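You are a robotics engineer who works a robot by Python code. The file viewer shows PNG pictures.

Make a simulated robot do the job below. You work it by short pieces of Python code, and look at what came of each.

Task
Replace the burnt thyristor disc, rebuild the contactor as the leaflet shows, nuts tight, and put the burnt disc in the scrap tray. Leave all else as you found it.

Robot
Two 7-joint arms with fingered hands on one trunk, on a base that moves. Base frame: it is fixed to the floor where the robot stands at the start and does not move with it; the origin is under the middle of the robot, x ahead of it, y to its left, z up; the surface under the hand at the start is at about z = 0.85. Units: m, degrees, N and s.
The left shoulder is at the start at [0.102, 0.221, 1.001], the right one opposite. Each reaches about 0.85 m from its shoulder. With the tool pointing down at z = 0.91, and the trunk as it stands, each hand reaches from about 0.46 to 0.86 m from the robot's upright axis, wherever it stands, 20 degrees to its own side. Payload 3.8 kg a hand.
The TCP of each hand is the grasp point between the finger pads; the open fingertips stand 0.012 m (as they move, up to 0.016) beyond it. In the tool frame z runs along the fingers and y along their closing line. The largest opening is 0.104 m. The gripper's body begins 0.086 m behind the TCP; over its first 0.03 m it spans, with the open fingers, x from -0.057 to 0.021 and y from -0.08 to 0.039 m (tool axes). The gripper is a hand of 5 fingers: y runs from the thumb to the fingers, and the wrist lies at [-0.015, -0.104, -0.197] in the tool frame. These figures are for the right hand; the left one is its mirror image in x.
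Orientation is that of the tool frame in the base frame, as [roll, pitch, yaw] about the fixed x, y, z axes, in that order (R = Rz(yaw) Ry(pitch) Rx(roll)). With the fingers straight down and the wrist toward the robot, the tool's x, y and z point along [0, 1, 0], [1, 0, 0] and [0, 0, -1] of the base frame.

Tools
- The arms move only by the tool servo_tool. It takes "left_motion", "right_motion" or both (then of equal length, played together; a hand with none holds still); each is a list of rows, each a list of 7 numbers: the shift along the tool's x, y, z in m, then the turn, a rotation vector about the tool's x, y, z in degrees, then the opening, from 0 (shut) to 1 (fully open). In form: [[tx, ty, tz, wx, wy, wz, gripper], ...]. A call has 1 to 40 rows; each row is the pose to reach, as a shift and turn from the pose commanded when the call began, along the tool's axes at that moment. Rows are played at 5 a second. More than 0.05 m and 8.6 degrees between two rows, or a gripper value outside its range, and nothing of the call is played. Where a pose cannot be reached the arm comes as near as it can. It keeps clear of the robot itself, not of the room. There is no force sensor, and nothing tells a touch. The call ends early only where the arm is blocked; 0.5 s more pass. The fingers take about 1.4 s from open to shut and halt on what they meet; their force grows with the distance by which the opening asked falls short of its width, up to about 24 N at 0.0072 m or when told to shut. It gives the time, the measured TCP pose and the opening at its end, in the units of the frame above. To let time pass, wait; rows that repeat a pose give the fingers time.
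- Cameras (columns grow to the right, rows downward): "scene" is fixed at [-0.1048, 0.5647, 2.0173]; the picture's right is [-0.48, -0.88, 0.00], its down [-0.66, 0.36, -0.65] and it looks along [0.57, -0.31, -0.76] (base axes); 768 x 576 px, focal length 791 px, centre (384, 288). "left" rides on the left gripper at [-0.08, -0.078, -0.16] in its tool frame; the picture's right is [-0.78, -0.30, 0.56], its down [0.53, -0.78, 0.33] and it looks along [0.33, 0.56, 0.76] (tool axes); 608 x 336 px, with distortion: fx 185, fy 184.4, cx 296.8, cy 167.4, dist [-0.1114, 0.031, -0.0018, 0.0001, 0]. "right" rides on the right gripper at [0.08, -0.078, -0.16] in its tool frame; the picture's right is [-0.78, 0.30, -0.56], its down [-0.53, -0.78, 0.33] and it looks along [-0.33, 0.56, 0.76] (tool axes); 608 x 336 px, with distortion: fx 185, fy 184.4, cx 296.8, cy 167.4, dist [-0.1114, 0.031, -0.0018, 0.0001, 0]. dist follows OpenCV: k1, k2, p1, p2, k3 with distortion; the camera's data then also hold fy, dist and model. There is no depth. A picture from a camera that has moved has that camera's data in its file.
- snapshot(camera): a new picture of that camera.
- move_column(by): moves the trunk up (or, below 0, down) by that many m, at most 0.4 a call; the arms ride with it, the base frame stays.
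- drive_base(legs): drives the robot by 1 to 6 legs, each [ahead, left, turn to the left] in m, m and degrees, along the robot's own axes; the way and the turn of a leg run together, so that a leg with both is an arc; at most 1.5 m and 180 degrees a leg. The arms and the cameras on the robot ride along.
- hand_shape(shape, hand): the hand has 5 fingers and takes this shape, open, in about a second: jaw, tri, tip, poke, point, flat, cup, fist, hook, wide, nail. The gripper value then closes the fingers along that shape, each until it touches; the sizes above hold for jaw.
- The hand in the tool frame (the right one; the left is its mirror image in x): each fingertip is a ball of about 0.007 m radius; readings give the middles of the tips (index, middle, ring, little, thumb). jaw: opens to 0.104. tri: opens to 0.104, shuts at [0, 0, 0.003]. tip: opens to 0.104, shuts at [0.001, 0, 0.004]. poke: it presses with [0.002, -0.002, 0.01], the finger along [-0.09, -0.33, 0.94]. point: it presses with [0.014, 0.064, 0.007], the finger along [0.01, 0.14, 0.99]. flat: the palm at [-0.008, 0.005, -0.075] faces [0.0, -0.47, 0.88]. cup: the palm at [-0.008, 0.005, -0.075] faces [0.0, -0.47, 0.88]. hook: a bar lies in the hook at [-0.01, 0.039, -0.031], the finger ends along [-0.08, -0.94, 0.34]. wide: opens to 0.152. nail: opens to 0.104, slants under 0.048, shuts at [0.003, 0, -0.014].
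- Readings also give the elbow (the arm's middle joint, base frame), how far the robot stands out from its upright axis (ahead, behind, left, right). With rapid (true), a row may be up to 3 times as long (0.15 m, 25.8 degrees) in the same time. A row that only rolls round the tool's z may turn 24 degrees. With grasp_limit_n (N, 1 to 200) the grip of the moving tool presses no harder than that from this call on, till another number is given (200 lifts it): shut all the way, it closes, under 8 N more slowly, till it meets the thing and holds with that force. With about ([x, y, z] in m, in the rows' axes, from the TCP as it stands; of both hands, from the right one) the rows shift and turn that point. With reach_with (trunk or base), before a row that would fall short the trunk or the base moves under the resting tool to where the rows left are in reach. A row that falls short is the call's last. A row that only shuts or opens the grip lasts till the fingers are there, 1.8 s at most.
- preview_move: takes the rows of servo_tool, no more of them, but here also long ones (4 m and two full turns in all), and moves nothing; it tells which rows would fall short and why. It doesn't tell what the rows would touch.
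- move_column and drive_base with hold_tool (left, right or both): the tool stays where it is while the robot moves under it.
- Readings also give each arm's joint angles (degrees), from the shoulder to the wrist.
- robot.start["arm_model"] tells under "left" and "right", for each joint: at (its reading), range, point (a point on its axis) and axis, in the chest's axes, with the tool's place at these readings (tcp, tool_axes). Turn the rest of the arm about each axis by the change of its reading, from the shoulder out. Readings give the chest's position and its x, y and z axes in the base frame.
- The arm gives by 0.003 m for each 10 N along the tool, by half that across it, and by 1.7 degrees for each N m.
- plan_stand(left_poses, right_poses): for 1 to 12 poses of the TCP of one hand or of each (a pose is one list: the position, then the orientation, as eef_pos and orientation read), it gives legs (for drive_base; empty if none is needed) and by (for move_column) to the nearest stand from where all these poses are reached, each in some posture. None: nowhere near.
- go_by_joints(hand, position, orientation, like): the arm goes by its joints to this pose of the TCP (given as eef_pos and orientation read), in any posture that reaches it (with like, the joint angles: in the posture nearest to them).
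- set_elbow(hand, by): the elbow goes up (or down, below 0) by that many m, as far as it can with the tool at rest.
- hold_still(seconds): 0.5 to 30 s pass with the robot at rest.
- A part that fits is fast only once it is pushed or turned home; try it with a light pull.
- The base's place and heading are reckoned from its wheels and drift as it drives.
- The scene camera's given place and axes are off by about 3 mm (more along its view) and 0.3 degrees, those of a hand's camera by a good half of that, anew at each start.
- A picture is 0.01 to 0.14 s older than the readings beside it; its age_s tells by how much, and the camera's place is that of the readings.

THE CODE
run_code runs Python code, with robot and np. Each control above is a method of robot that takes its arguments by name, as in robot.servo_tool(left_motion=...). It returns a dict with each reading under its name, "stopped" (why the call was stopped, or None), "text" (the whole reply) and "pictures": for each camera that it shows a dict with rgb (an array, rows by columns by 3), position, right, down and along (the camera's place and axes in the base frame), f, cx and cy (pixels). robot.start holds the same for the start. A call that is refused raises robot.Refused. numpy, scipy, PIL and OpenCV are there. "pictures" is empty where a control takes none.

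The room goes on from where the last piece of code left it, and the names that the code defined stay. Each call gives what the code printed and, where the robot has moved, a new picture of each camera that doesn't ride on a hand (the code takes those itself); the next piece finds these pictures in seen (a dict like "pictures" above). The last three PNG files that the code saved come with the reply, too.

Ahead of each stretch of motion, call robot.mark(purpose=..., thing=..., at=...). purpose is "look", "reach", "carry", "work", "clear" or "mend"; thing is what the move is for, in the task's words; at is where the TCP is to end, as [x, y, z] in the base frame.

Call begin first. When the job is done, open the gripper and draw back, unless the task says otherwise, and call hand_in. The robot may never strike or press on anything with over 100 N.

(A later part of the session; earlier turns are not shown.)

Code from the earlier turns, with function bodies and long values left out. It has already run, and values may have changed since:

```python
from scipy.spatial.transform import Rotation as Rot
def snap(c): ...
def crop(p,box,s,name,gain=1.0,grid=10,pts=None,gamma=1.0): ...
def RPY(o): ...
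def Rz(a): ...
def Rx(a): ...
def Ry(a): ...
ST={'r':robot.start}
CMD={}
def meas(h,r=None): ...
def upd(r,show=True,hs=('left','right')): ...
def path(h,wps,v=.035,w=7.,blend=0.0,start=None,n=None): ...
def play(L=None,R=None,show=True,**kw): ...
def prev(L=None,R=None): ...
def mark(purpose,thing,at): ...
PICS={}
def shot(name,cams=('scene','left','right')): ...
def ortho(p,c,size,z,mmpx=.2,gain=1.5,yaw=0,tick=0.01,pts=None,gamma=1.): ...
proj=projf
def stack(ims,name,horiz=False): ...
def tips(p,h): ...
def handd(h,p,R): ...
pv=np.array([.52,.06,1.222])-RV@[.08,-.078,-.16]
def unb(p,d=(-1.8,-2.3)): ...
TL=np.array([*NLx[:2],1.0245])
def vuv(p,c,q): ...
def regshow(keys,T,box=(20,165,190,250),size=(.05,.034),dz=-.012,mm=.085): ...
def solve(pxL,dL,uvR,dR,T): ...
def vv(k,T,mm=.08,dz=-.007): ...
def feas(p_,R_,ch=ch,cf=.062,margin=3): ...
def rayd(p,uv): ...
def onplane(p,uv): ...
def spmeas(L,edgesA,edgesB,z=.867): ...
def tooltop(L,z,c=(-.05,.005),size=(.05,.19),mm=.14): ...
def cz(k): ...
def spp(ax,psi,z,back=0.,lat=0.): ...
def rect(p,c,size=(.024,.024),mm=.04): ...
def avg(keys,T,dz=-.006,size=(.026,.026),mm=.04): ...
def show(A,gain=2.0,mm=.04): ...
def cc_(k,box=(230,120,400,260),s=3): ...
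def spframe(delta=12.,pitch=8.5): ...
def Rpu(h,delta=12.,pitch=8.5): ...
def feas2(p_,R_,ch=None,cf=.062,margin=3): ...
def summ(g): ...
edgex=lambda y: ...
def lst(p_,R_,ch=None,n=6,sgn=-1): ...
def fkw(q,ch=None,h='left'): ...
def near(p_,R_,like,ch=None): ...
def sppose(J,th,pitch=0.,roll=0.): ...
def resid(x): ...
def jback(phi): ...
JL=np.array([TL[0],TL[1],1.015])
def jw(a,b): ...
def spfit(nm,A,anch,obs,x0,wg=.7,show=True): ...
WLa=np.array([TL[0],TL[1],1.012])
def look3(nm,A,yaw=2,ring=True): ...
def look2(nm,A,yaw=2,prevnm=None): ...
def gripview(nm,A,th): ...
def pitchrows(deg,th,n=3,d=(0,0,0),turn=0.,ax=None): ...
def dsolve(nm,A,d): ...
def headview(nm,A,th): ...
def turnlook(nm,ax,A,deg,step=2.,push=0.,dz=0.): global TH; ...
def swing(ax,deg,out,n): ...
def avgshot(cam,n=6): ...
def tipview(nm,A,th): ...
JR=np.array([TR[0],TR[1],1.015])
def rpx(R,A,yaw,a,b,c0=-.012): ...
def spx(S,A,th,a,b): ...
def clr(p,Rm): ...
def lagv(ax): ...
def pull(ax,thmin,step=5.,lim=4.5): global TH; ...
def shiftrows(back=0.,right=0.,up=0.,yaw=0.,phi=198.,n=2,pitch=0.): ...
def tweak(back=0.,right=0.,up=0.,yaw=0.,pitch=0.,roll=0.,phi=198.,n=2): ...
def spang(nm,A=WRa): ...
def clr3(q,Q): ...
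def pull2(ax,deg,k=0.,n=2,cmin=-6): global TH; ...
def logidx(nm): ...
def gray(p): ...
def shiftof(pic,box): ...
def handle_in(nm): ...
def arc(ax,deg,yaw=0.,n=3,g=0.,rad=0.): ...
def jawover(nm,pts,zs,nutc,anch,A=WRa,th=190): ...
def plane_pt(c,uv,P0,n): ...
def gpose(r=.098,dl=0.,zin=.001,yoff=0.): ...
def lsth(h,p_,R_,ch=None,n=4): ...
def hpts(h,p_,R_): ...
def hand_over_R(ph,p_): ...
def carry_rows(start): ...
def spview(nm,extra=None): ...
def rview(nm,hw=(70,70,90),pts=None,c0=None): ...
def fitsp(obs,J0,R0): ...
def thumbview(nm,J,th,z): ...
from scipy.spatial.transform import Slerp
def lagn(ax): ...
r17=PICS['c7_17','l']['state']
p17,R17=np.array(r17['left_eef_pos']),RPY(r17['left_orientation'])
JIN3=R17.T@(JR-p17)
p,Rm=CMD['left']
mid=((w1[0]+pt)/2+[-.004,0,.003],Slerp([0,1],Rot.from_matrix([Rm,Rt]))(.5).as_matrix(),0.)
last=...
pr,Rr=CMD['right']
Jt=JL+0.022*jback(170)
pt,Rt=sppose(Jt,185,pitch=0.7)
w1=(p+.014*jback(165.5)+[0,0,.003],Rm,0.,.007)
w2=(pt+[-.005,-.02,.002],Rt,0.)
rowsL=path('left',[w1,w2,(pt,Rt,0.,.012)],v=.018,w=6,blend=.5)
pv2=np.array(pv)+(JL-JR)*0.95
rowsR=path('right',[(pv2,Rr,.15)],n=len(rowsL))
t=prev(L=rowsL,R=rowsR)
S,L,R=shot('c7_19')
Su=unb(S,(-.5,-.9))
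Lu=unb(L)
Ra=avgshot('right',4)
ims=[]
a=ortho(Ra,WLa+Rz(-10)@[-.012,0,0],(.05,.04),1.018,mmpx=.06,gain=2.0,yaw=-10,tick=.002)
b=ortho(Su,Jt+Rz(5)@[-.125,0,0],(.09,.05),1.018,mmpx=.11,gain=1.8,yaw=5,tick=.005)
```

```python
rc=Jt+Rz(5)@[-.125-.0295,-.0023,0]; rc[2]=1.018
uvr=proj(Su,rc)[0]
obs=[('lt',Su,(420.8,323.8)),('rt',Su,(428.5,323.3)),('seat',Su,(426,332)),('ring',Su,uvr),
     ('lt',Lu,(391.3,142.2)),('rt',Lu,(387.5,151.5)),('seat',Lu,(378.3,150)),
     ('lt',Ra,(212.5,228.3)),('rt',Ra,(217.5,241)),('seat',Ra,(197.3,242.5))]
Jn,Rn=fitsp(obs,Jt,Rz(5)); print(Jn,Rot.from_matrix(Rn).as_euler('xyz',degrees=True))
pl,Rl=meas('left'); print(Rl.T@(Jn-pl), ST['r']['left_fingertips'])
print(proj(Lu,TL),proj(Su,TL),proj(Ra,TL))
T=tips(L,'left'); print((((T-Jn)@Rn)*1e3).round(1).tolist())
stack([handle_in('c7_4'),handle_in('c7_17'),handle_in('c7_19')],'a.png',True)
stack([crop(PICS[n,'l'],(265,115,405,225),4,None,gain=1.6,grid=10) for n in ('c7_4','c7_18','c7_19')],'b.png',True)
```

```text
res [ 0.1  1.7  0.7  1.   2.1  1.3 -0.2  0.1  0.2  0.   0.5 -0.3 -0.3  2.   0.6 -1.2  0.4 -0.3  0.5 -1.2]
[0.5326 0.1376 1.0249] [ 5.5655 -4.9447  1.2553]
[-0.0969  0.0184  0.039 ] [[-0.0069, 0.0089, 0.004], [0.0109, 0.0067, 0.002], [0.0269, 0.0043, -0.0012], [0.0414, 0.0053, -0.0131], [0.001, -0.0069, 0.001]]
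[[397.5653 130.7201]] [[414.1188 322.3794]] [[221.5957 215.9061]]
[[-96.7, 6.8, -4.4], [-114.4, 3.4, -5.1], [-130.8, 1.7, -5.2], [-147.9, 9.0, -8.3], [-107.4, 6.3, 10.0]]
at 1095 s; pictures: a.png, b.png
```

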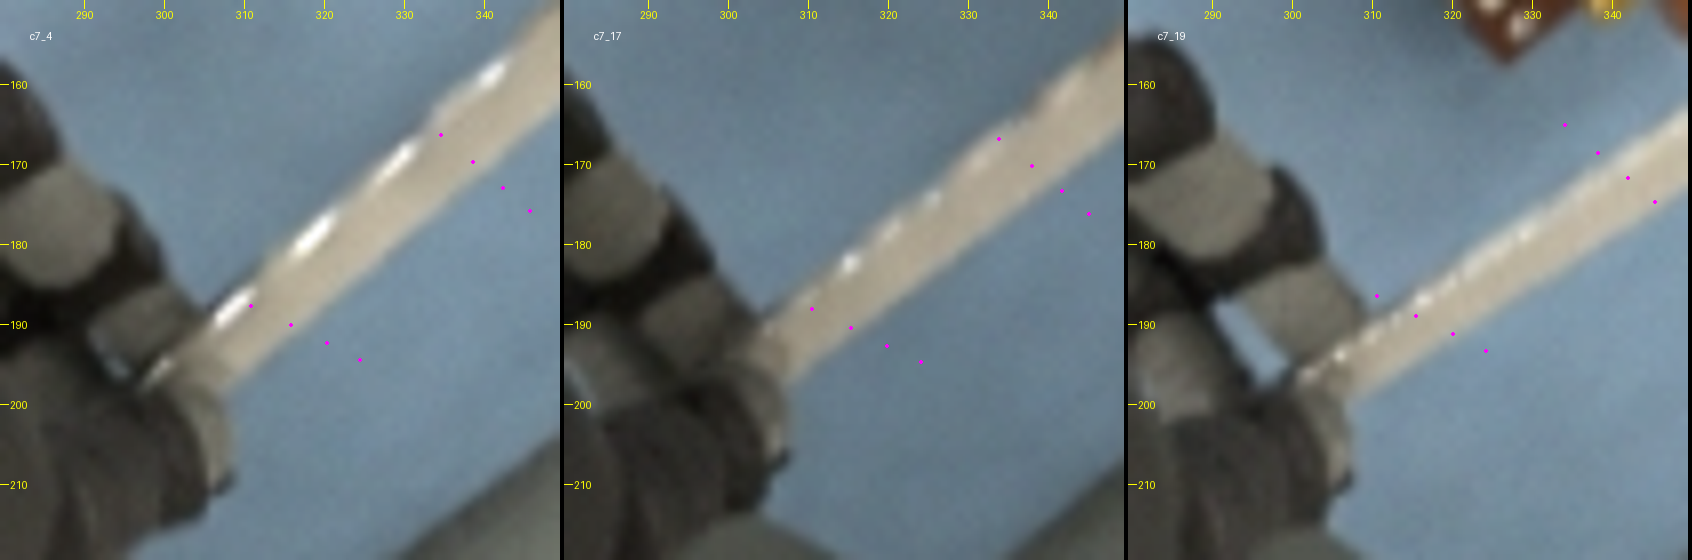

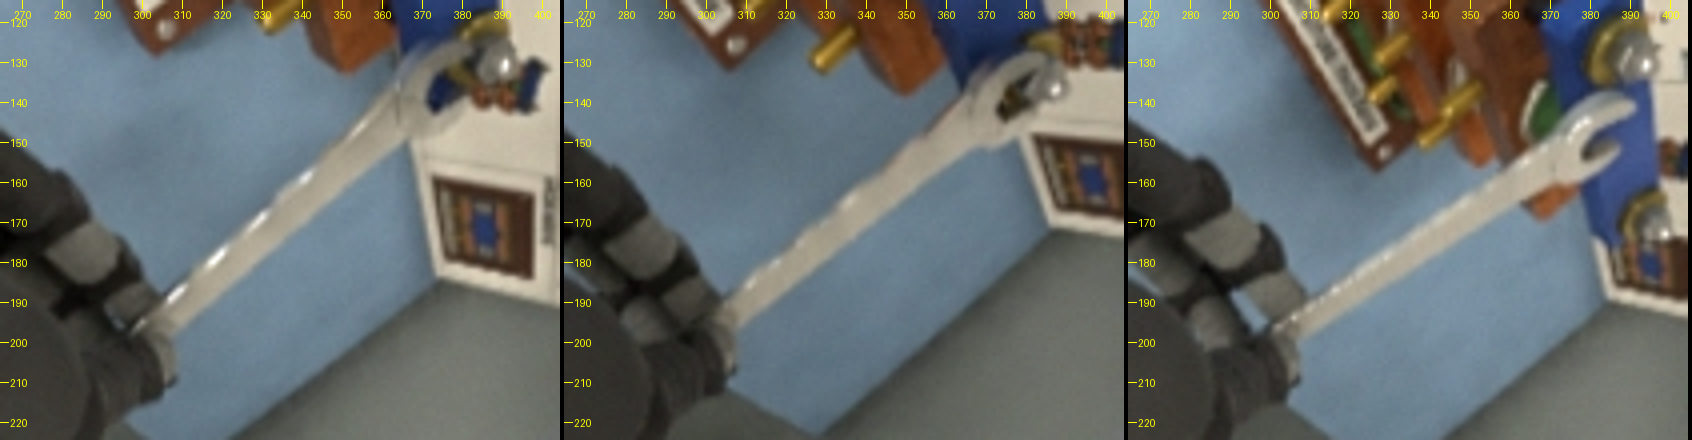

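```python
Rn2=Rz(1.25)@Ry(-4.5)@Rx(4.)
JIN3=Rl.T@(Jn-pl); RIN3=Rl.T@Rn2
Jt=JL+0.022*jback(170); Jt[2]=1.018
pt,Rt=sppose(Jt,185,pitch=-0.5)
print(pt,Rot.from_matrix(Rt).as_euler('xyz',degrees=True),clr(pt,Rt))
pm,Rmid=sppose(Jt+[-.002,-.002,.004],184.5,pitch=1.5)
rowsL=path('left',[(pm,Rmid,0.),(pt,Rt,0.)],v=.005,w=3)
t=prev(L=rowsL); assert t.startswith('every'),t
for p_,R_,g_ in rowsL: print((p_+R_@JIN3).round(4))
mark('reach','left nut',pt); play(L=rowsL)
def lview(nm,Jt,th=185):
    global Su,Lu,Ra
    S,L,R=shot(nm); Su=unb(S,(-.5,-.9)); Lu=unb(L); Ra=avgshot('right',4); ims=[]; print(ST['r']['left_fingertips'])
    for c,h,sc in ((Su,20,15),(Lu,28,11),(Ra,36,9)):
        u=proj(c,Jt+[.008,0,0])[0].round().astype(int)
        ims.append(crop(c,(u[0]-h,u[1]-h,u[0]+h,min(u[1]+h,c['rgb'].shape[0])),sc,None,gain=1.8,grid=5))
    stack(ims,'a.png',True)
    a=ortho(Ra,WLa+Rz(th-195)@[-.012,0,0],(.05,.04),1.018,mmpx=.06,gain=2.0,yaw=th-195,tick=.002)
    b=ortho(Su,Jt+Rz(th-180)@[-.125,0,0],(.09,.05),1.018,mmpx=.11,gain=1.8,yaw=th-180,tick=.005); stack([a,b],'b.png',True)
    return S,L,R
S,L,R=lview('c7_20',Jt)
```

```text
[0.4287 0.1485 1.0217] [ -93.0311    9.769  -158.2448] (83, 0)
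[0.5331 0.1402 1.0238]
[0.5329 0.1448 1.0228]
[0.5335 0.1487 1.0205]
[0.5347 0.1499 1.018 ]
left t=1096.7 p=[0.4279 0.1481 1.0235] o=[ -93.3    9.9 -158.4] w=0.0024 q=[-27, 36, 2, 130, 60, -53, 133] | err mm [-0.8 -0.4  1.8] deg [ 0.3 -0.  -0.1]
[[-0.0121, 0.0059, 0.0027], [0.0114, 0.0059, 0.0014], [0.0282, 0.0037, 0.0], [0.0427, 0.006, -0.0126], [-0.0018, -0.0069, 0.0021]]
at 1097 s; pictures: scene, a.png, b.png
```

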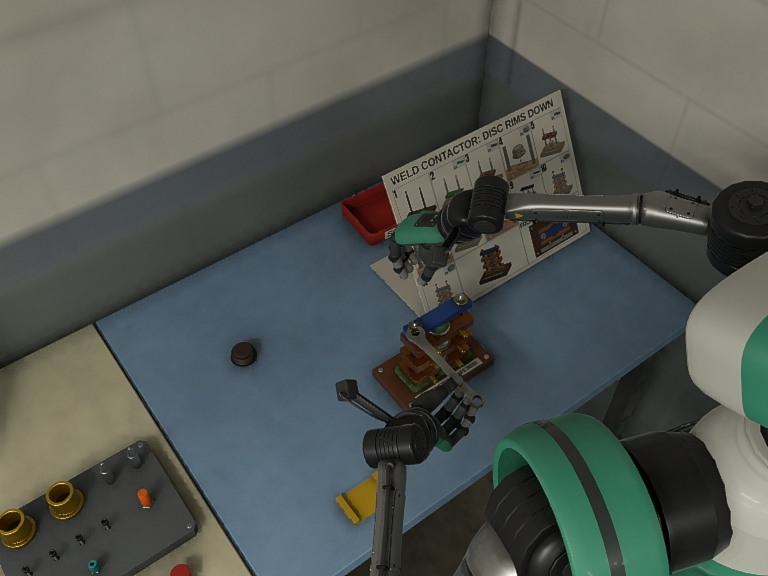

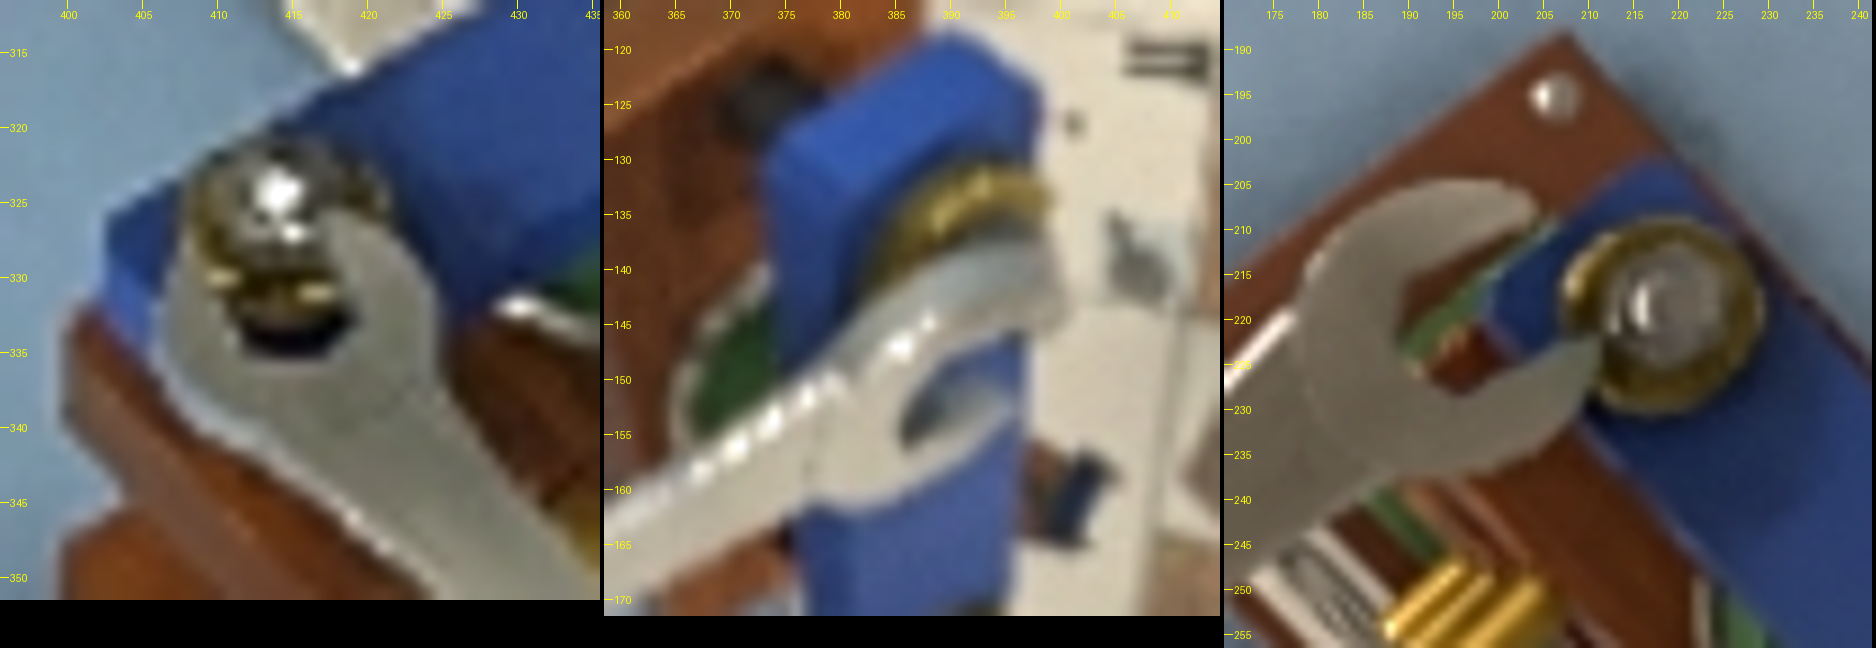

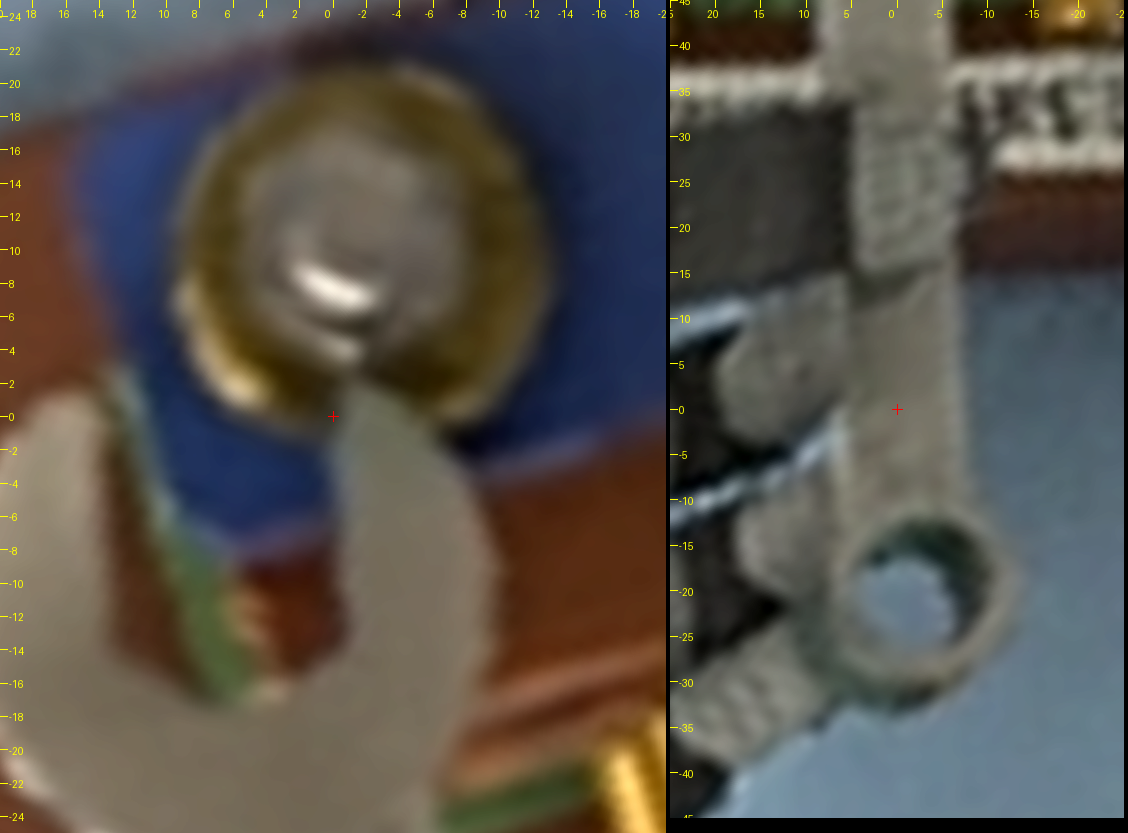

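```python
rc=Jt+Rz(5)@[-.125-.021,-.0027,0]; rc[2]=1.018
uvr=proj(Su,rc)[0]
obs=[('lt',Su,(409.3,327.5)),('rt',Su,(417,325.5)),('seat',Su,(415.3,335.5)),('ring',Su,uvr),
     ('lt',Lu,(399.5,145)),('rt',Lu,(395.8,153)),('seat',Lu,(385.8,153)),
     ('lt',Ra,(204.5,208.5)),('rt',Ra,(211.3,221.8)),('seat',Ra,(190.3,225.3))]
Jn,Rn=fitsp(obs,Jt,Rz(5)); print(Jn,Rot.from_matrix(Rn).as_euler('xyz',degrees=True))
pl,Rl=meas('left'); print(Rl.T@(Jn-pl), ST['r']['left_fingertips'])
print(proj(Lu,TL),proj(Su,TL),proj(Ra,TL))
T=tips(L,'left'); print((((T-Jn)@Rn)*1e3).round(1).tolist())
S2,L2,R2=shot('c7_20b')
stack([handle_in('c7_19'),handle_in('c7_20'),crop(L2,(280,150,350,220),8,None,gain=1.7,grid=10)],'a.png',True)
stack([crop(PICS[n,'l'],(265,115,405,225),4,None,gain=1.6,grid=10) for n in ('c7_19','c7_20','c7_20b')],'b.png',True)
```

```text
res [ 0.2  0.1  0.7 -0.1  2.3 -0.9  0.2  0.2  0.4 -1.2  0.  -0.2 -0.8  0.9  0.2  0.1 -0.4  0.1 -0.  -1.8]
[0.5358 0.1557 1.0288] [ 2.9853 -3.3946  6.9207]
[-0.1025  0.0106  0.0333] [[-0.0121, 0.0059, 0.0027], [0.0114, 0.0059, 0.0014], [0.0282, 0.0037, 0.0], [0.0427, 0.006, -0.0126], [-0.0018, -0.0069, 0.0021]]
[[400.0768 144.2778]] [[414.1188 322.3794]] [[221.2255 216.0915]]
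[[-95.3, 6.3, -3.9], [-118.2, 1.5, -6.3], [-134.9, -1.5, -5.8], [-151.9, 7.1, -9.3], [-106.5, 3.6, 7.8]]
at 1097 s; pictures: a.png, b.png
```

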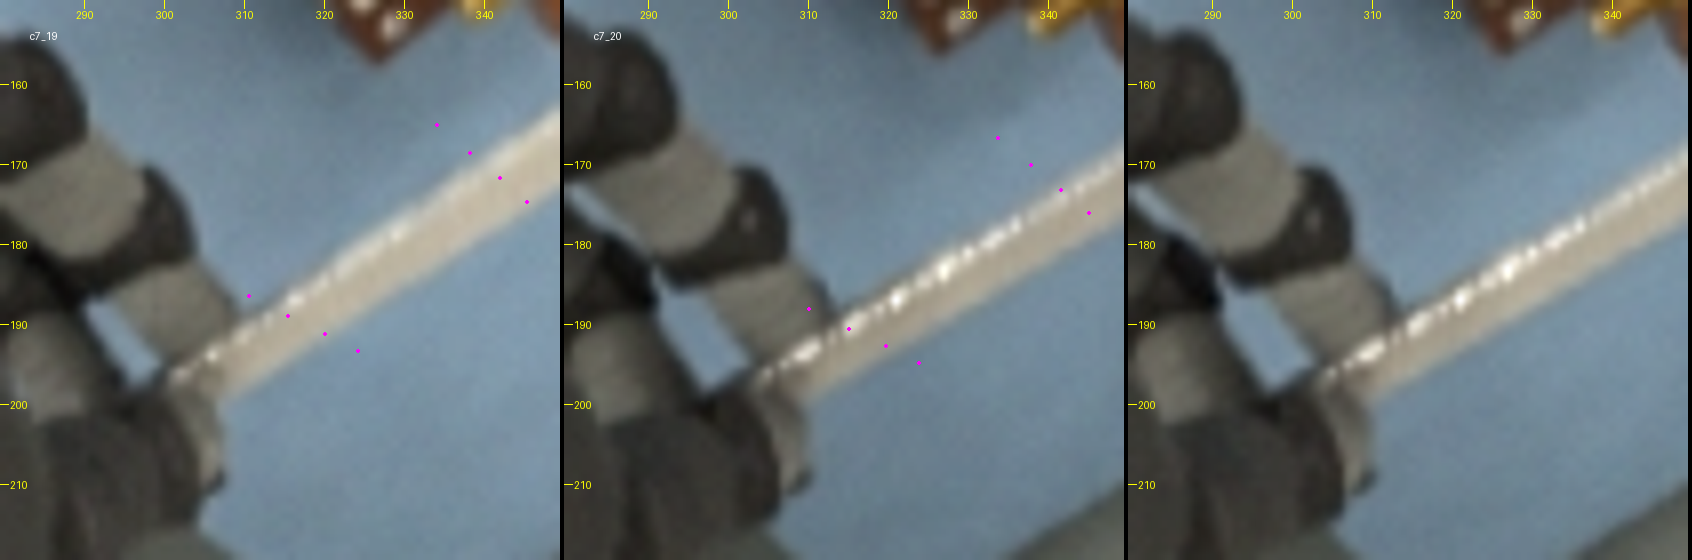

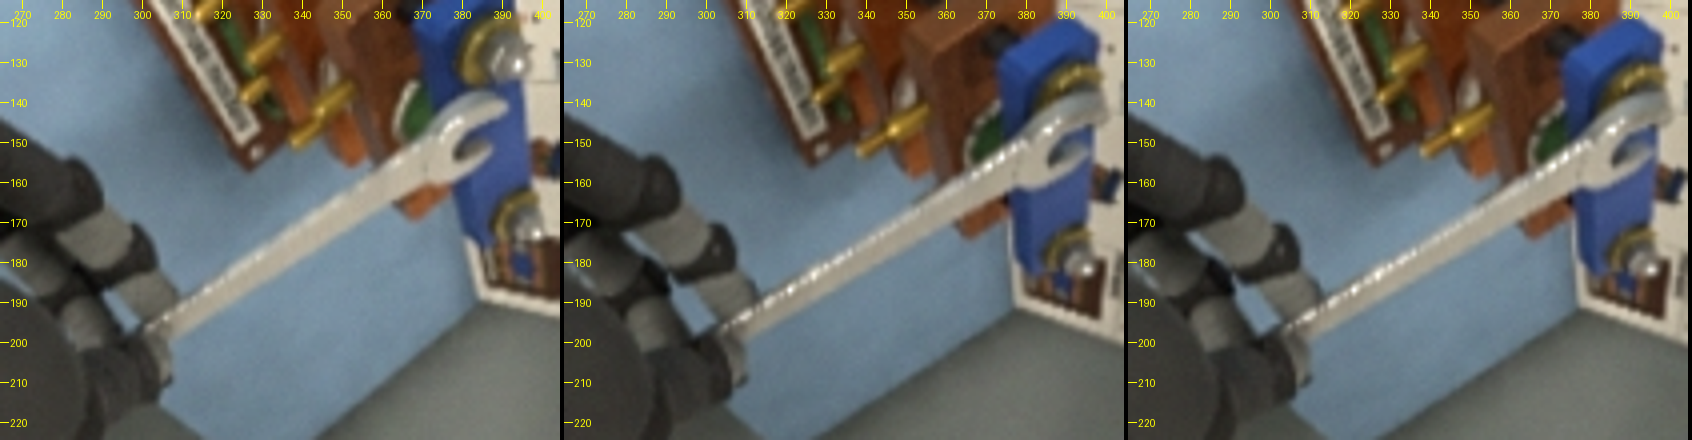

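```python
a=tweak(right=.003,yaw=-1.8,up=-.001,pitch=1.0,phi=170,n=1)
b=tweak(right=.0033,yaw=-2.0,up=-.0045,pitch=3.0,phi=170,n=3)
rows=a+b[1:]
t=prev(L=rows); assert t.startswith('every'),t
mark('reach','left nut',rows[-1][0]); play(L=rows)
S,L,R=lview('c7_21',Jt)
```

```text
left t=1097.8 p=[0.4273 0.1466 1.0179] o=[ -94.1    7.1 -160.6] w=0.0015 q=[-24, 38, 1, 128, 63, -55, 132] | err mm [-0.8  1.3  0.7] deg [ 0.3 -0.1 -0.2]
[[-0.0015, 0.0078, 0.0046], [0.0107, 0.0064, 0.0028], [0.0272, 0.0037, 0.0005], [0.0427, 0.006, -0.0126], [-0.0002, -0.0066, 0.0023]]
at 1098 s; pictures: scene, a.png, b.png
```

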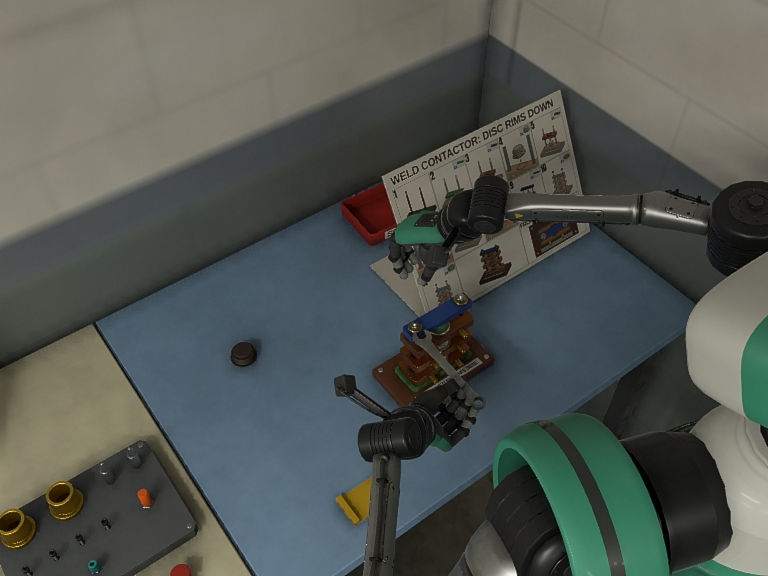

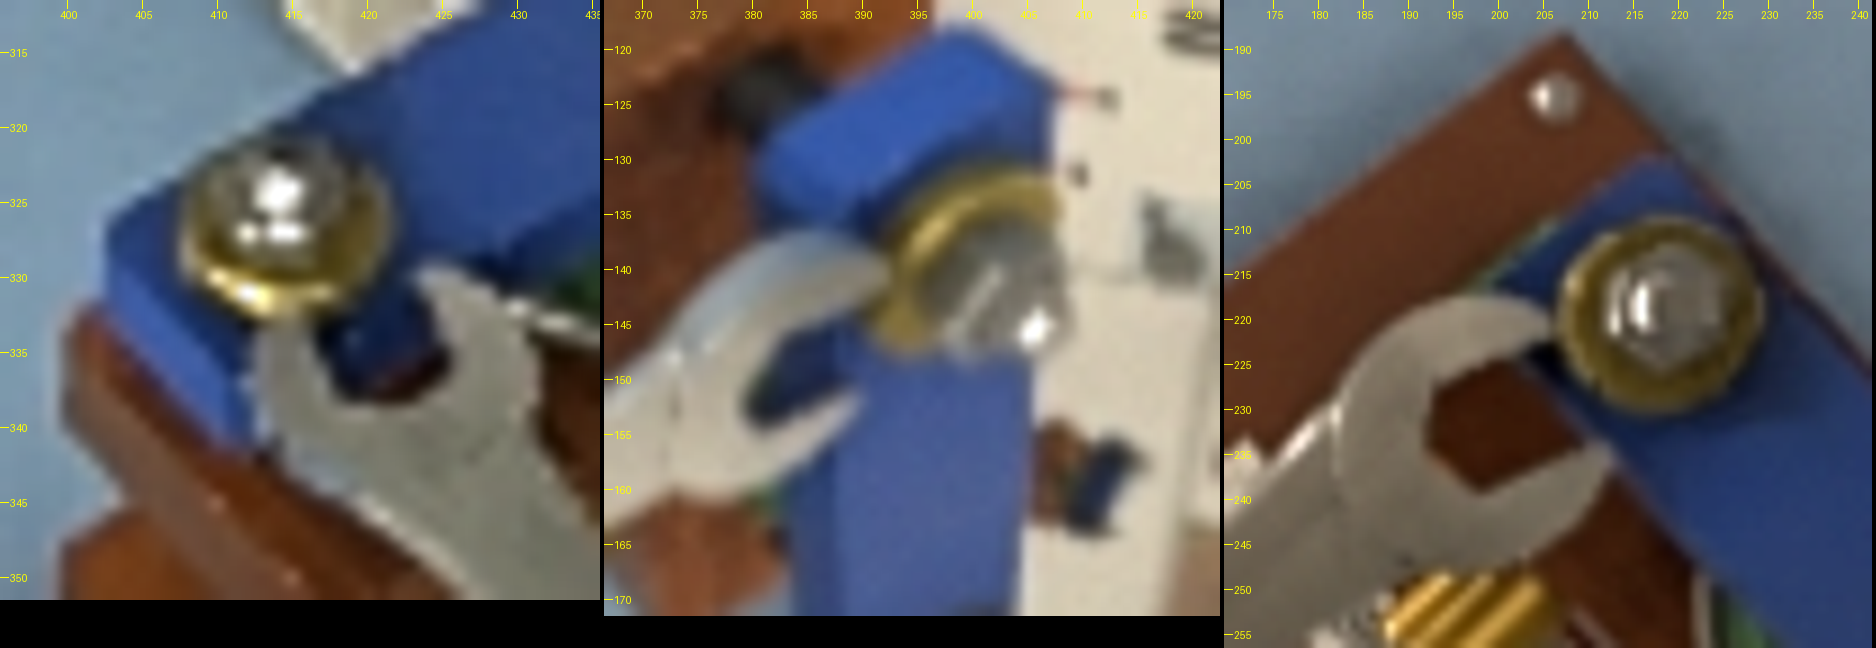

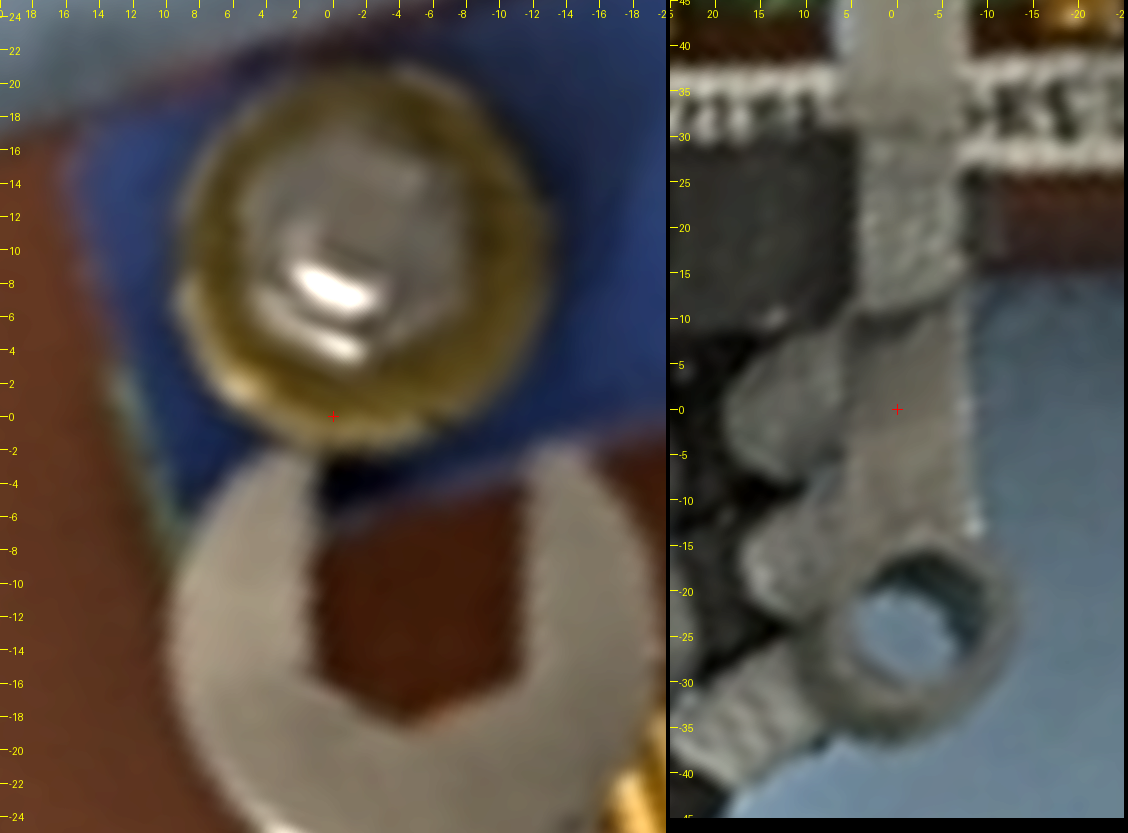

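```python
rc=Jt+Rz(5)@[-.125-.0235,-.003,0]; rc[2]=1.018
uvr=proj(Su,rc)[0]
obs=[('lt',Su,(416,332.3)),('rt',Su,(423,329.7)),('seat',Su,(422,338.5)),('ring',Su,uvr),
     ('lt',Lu,(392.3,141)),('rt',Lu,(390,151)),('seat',Lu,(379.5,151)),
     ('lt',Ra,(206,221.7)),('rt',Ra,(212,233.7)),('seat',Ra,(192.5,235))]
Jn,Rn=fitsp(obs,Jt,Rz(5)); print(Jn,Rot.from_matrix(Rn).as_euler('xyz',degrees=True))
pl,Rl=meas('left'); print(Rl.T@(Jn-pl), ST['r']['left_fingertips'])
T=tips(L,'left'); print((((T-Jn)@Rn)*1e3).round(1).tolist())
jawover('c7_21',[(2.6,-9.3),(-10.2,-8.7),(2.8,-22.5),(-9.9,-22.8)],[1.015,1.018,1.021],(0.2,3.3),(406,145.5),WLa,185)
stack([crop(PICS[n,'l'],(265,115,415,225),4,None,gain=1.6,grid=10) for n in ('c7_4','c7_20','c7_21')],'a.png',True)
```

```text
res [-0.3  0.8  1.   0.7  1.2  1.  -0.  -0.1  0.3  0.1  0.3  0.3 -0.2  0.4  0.6 -0.6 -0.1 -0.3  0.3 -0.7]
[0.5337 0.1447 1.0112] [-6.6101  3.716   3.0597]
[-0.0981  0.0162  0.0384] [[-0.0015, 0.0078, 0.0046], [0.0107, 0.0064, 0.0028], [0.0272, 0.0037, 0.0005], [0.0427, 0.006, -0.0126], [-0.0002, -0.0066, 0.0023]]
[[-102.3, 5.3, -7.3], [-114.6, 3.6, -8.3], [-131.2, 0.9, -8.9], [-149.3, 9.8, -12.3], [-106.5, 4.0, 6.7]]
at 1098 s; pictures: b.png, a.png
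```

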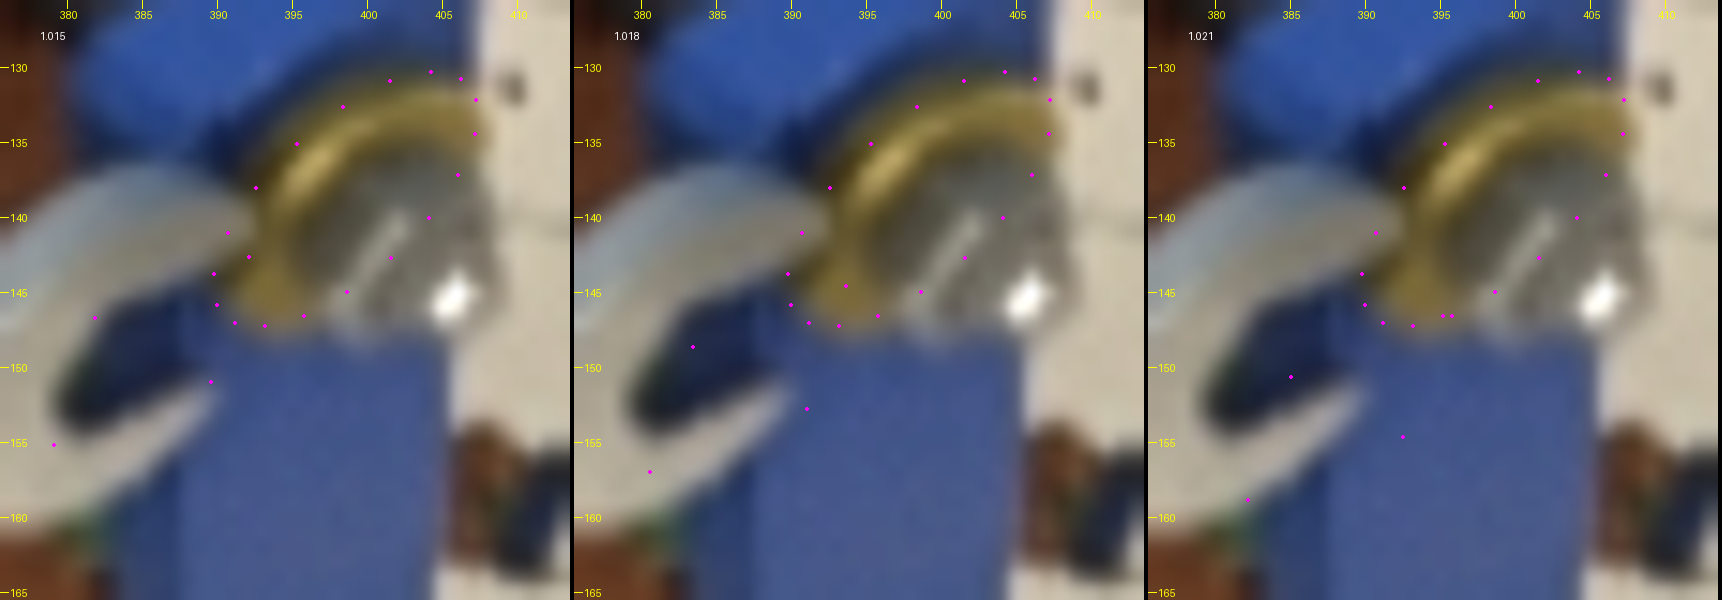

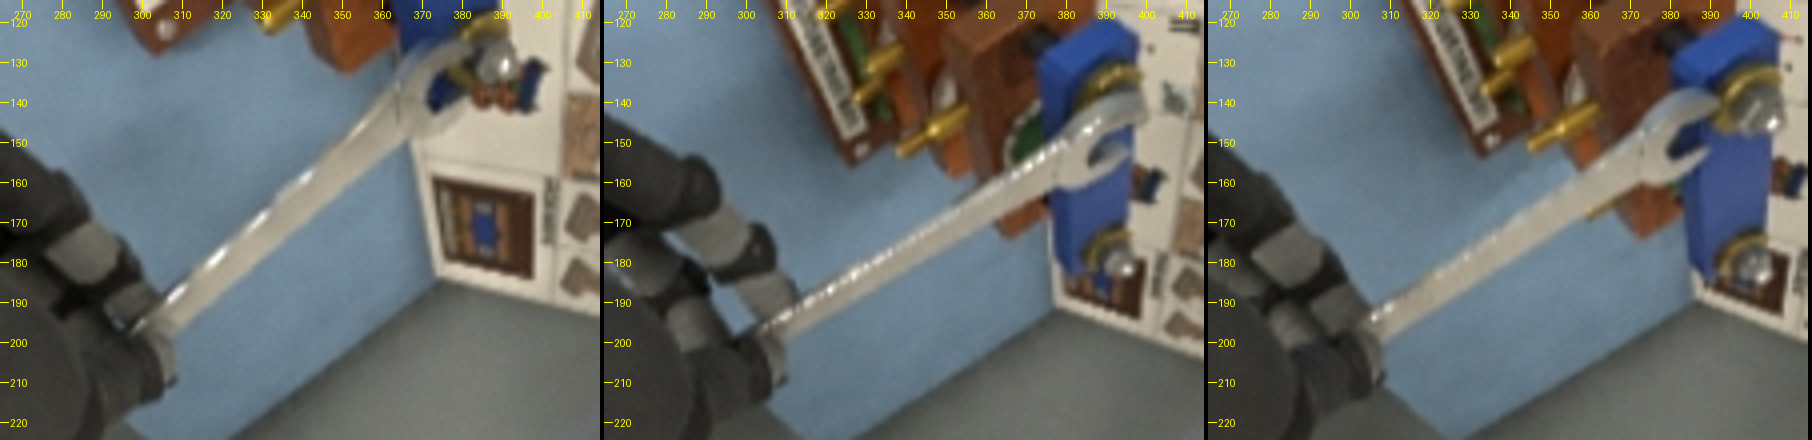

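```python
a=tweak(back=.0005,yaw=0.3,pitch=-2.0,phi=170,n=1)
b=tweak(back=.0005,yaw=1.9,pitch=-3.2,phi=170,n=1)
rows=a+b
t=prev(L=rows); assert t.startswith('every'),t
mark('reach','left nut',rows[-1][0]); play(L=rows)
S,L,R=lview('c7_22',Jt)
```

```text
left t=1098.6 p=[0.4275 0.1471 1.0188] o=[ -93.     9.7 -158.6] w=0.0011 q=[-27, 36, 2, 129, 60, -52, 132] | err mm [-0.2  1.7  1.6] deg [-0.2  0.2 -0.3]
[[-0.0093, 0.0072, 0.0044], [0.0107, 0.0052, 0.0021], [0.0272, 0.0036, 0.0002], [0.0427, 0.006, -0.0126], [-0.0022, -0.0068, 0.0022]]
at 1099 s; pictures: scene, a.png, b.png
```

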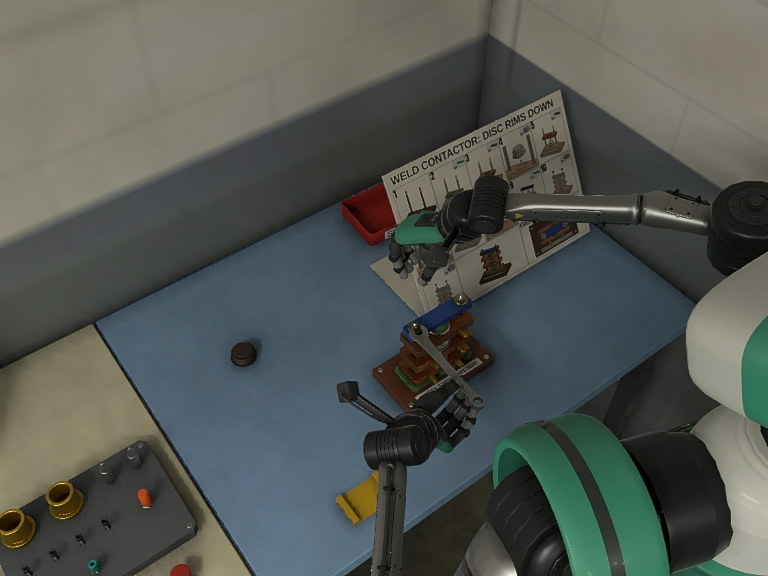

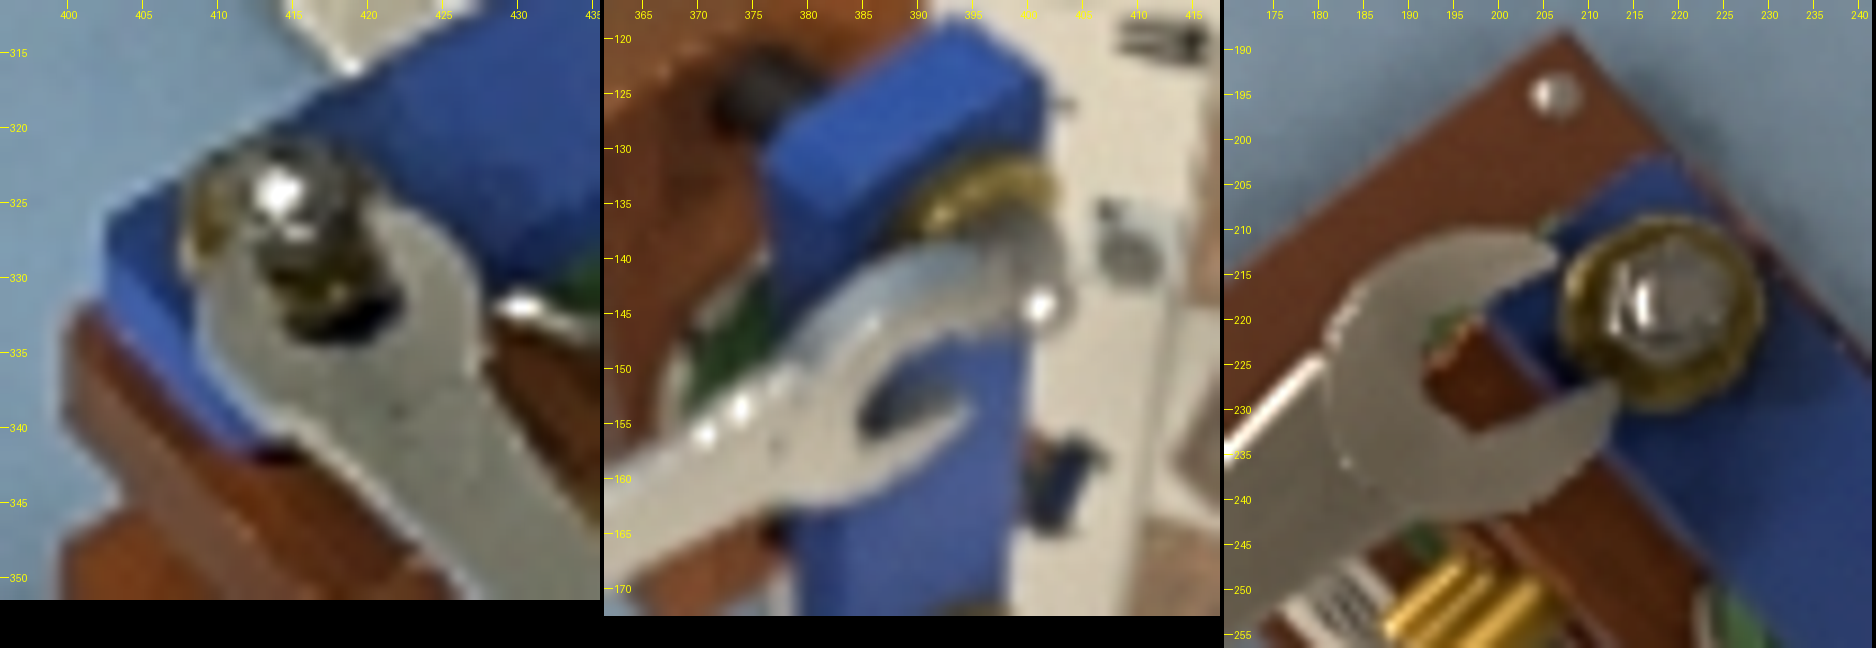

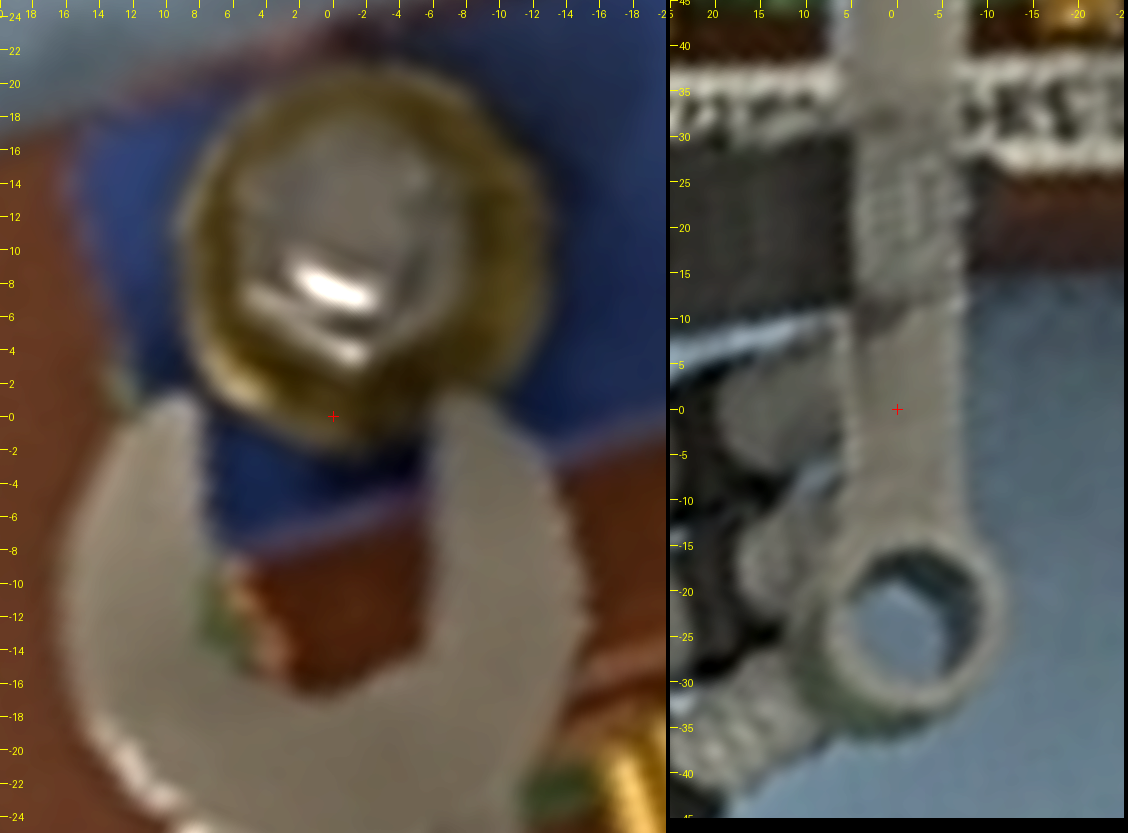

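```python
ims=[]
for i in range(3):
    r=robot.hold_still(seconds=0.6); upd(r,False)
    L=snap('left'); print(r['time_s'],r['left_fingertips'][0],r['left_fingertips'][1],r['left_fingertips'][4],r['left_gripper_width'])
    ims.append(crop(dict(L),(265,115,415,225),4,None,gain=1.6,grid=10))
stack(ims,'c.png',True)
S,L,R=lview('c7_23',Jt)
```

```text
1099.2 [-0.0059, 0.0094, 0.004] [0.0107, 0.0052, 0.0021] [-0.001, -0.0064, 0.0026] 0.0019
1099.8 [-0.0121, 0.0058, 0.0028] [0.0114, 0.0048, 0.0023] [0.0003, -0.0079, 0.0028] 0.0019
1100.4 [-0.0116, 0.0069, 0.0034] [0.0095, 0.0059, 0.0019] [-0.0012, -0.0061, 0.0018] 0.0022
[[-0.0116, 0.0069, 0.0034], [0.0095, 0.0059, 0.0019], [0.0286, 0.0045, -0.0004], [0.042, 0.0053, -0.013], [-0.0012, -0.0061, 0.0018]]
at 1100 s; pictures: scene, c.png, a.png, b.png
```

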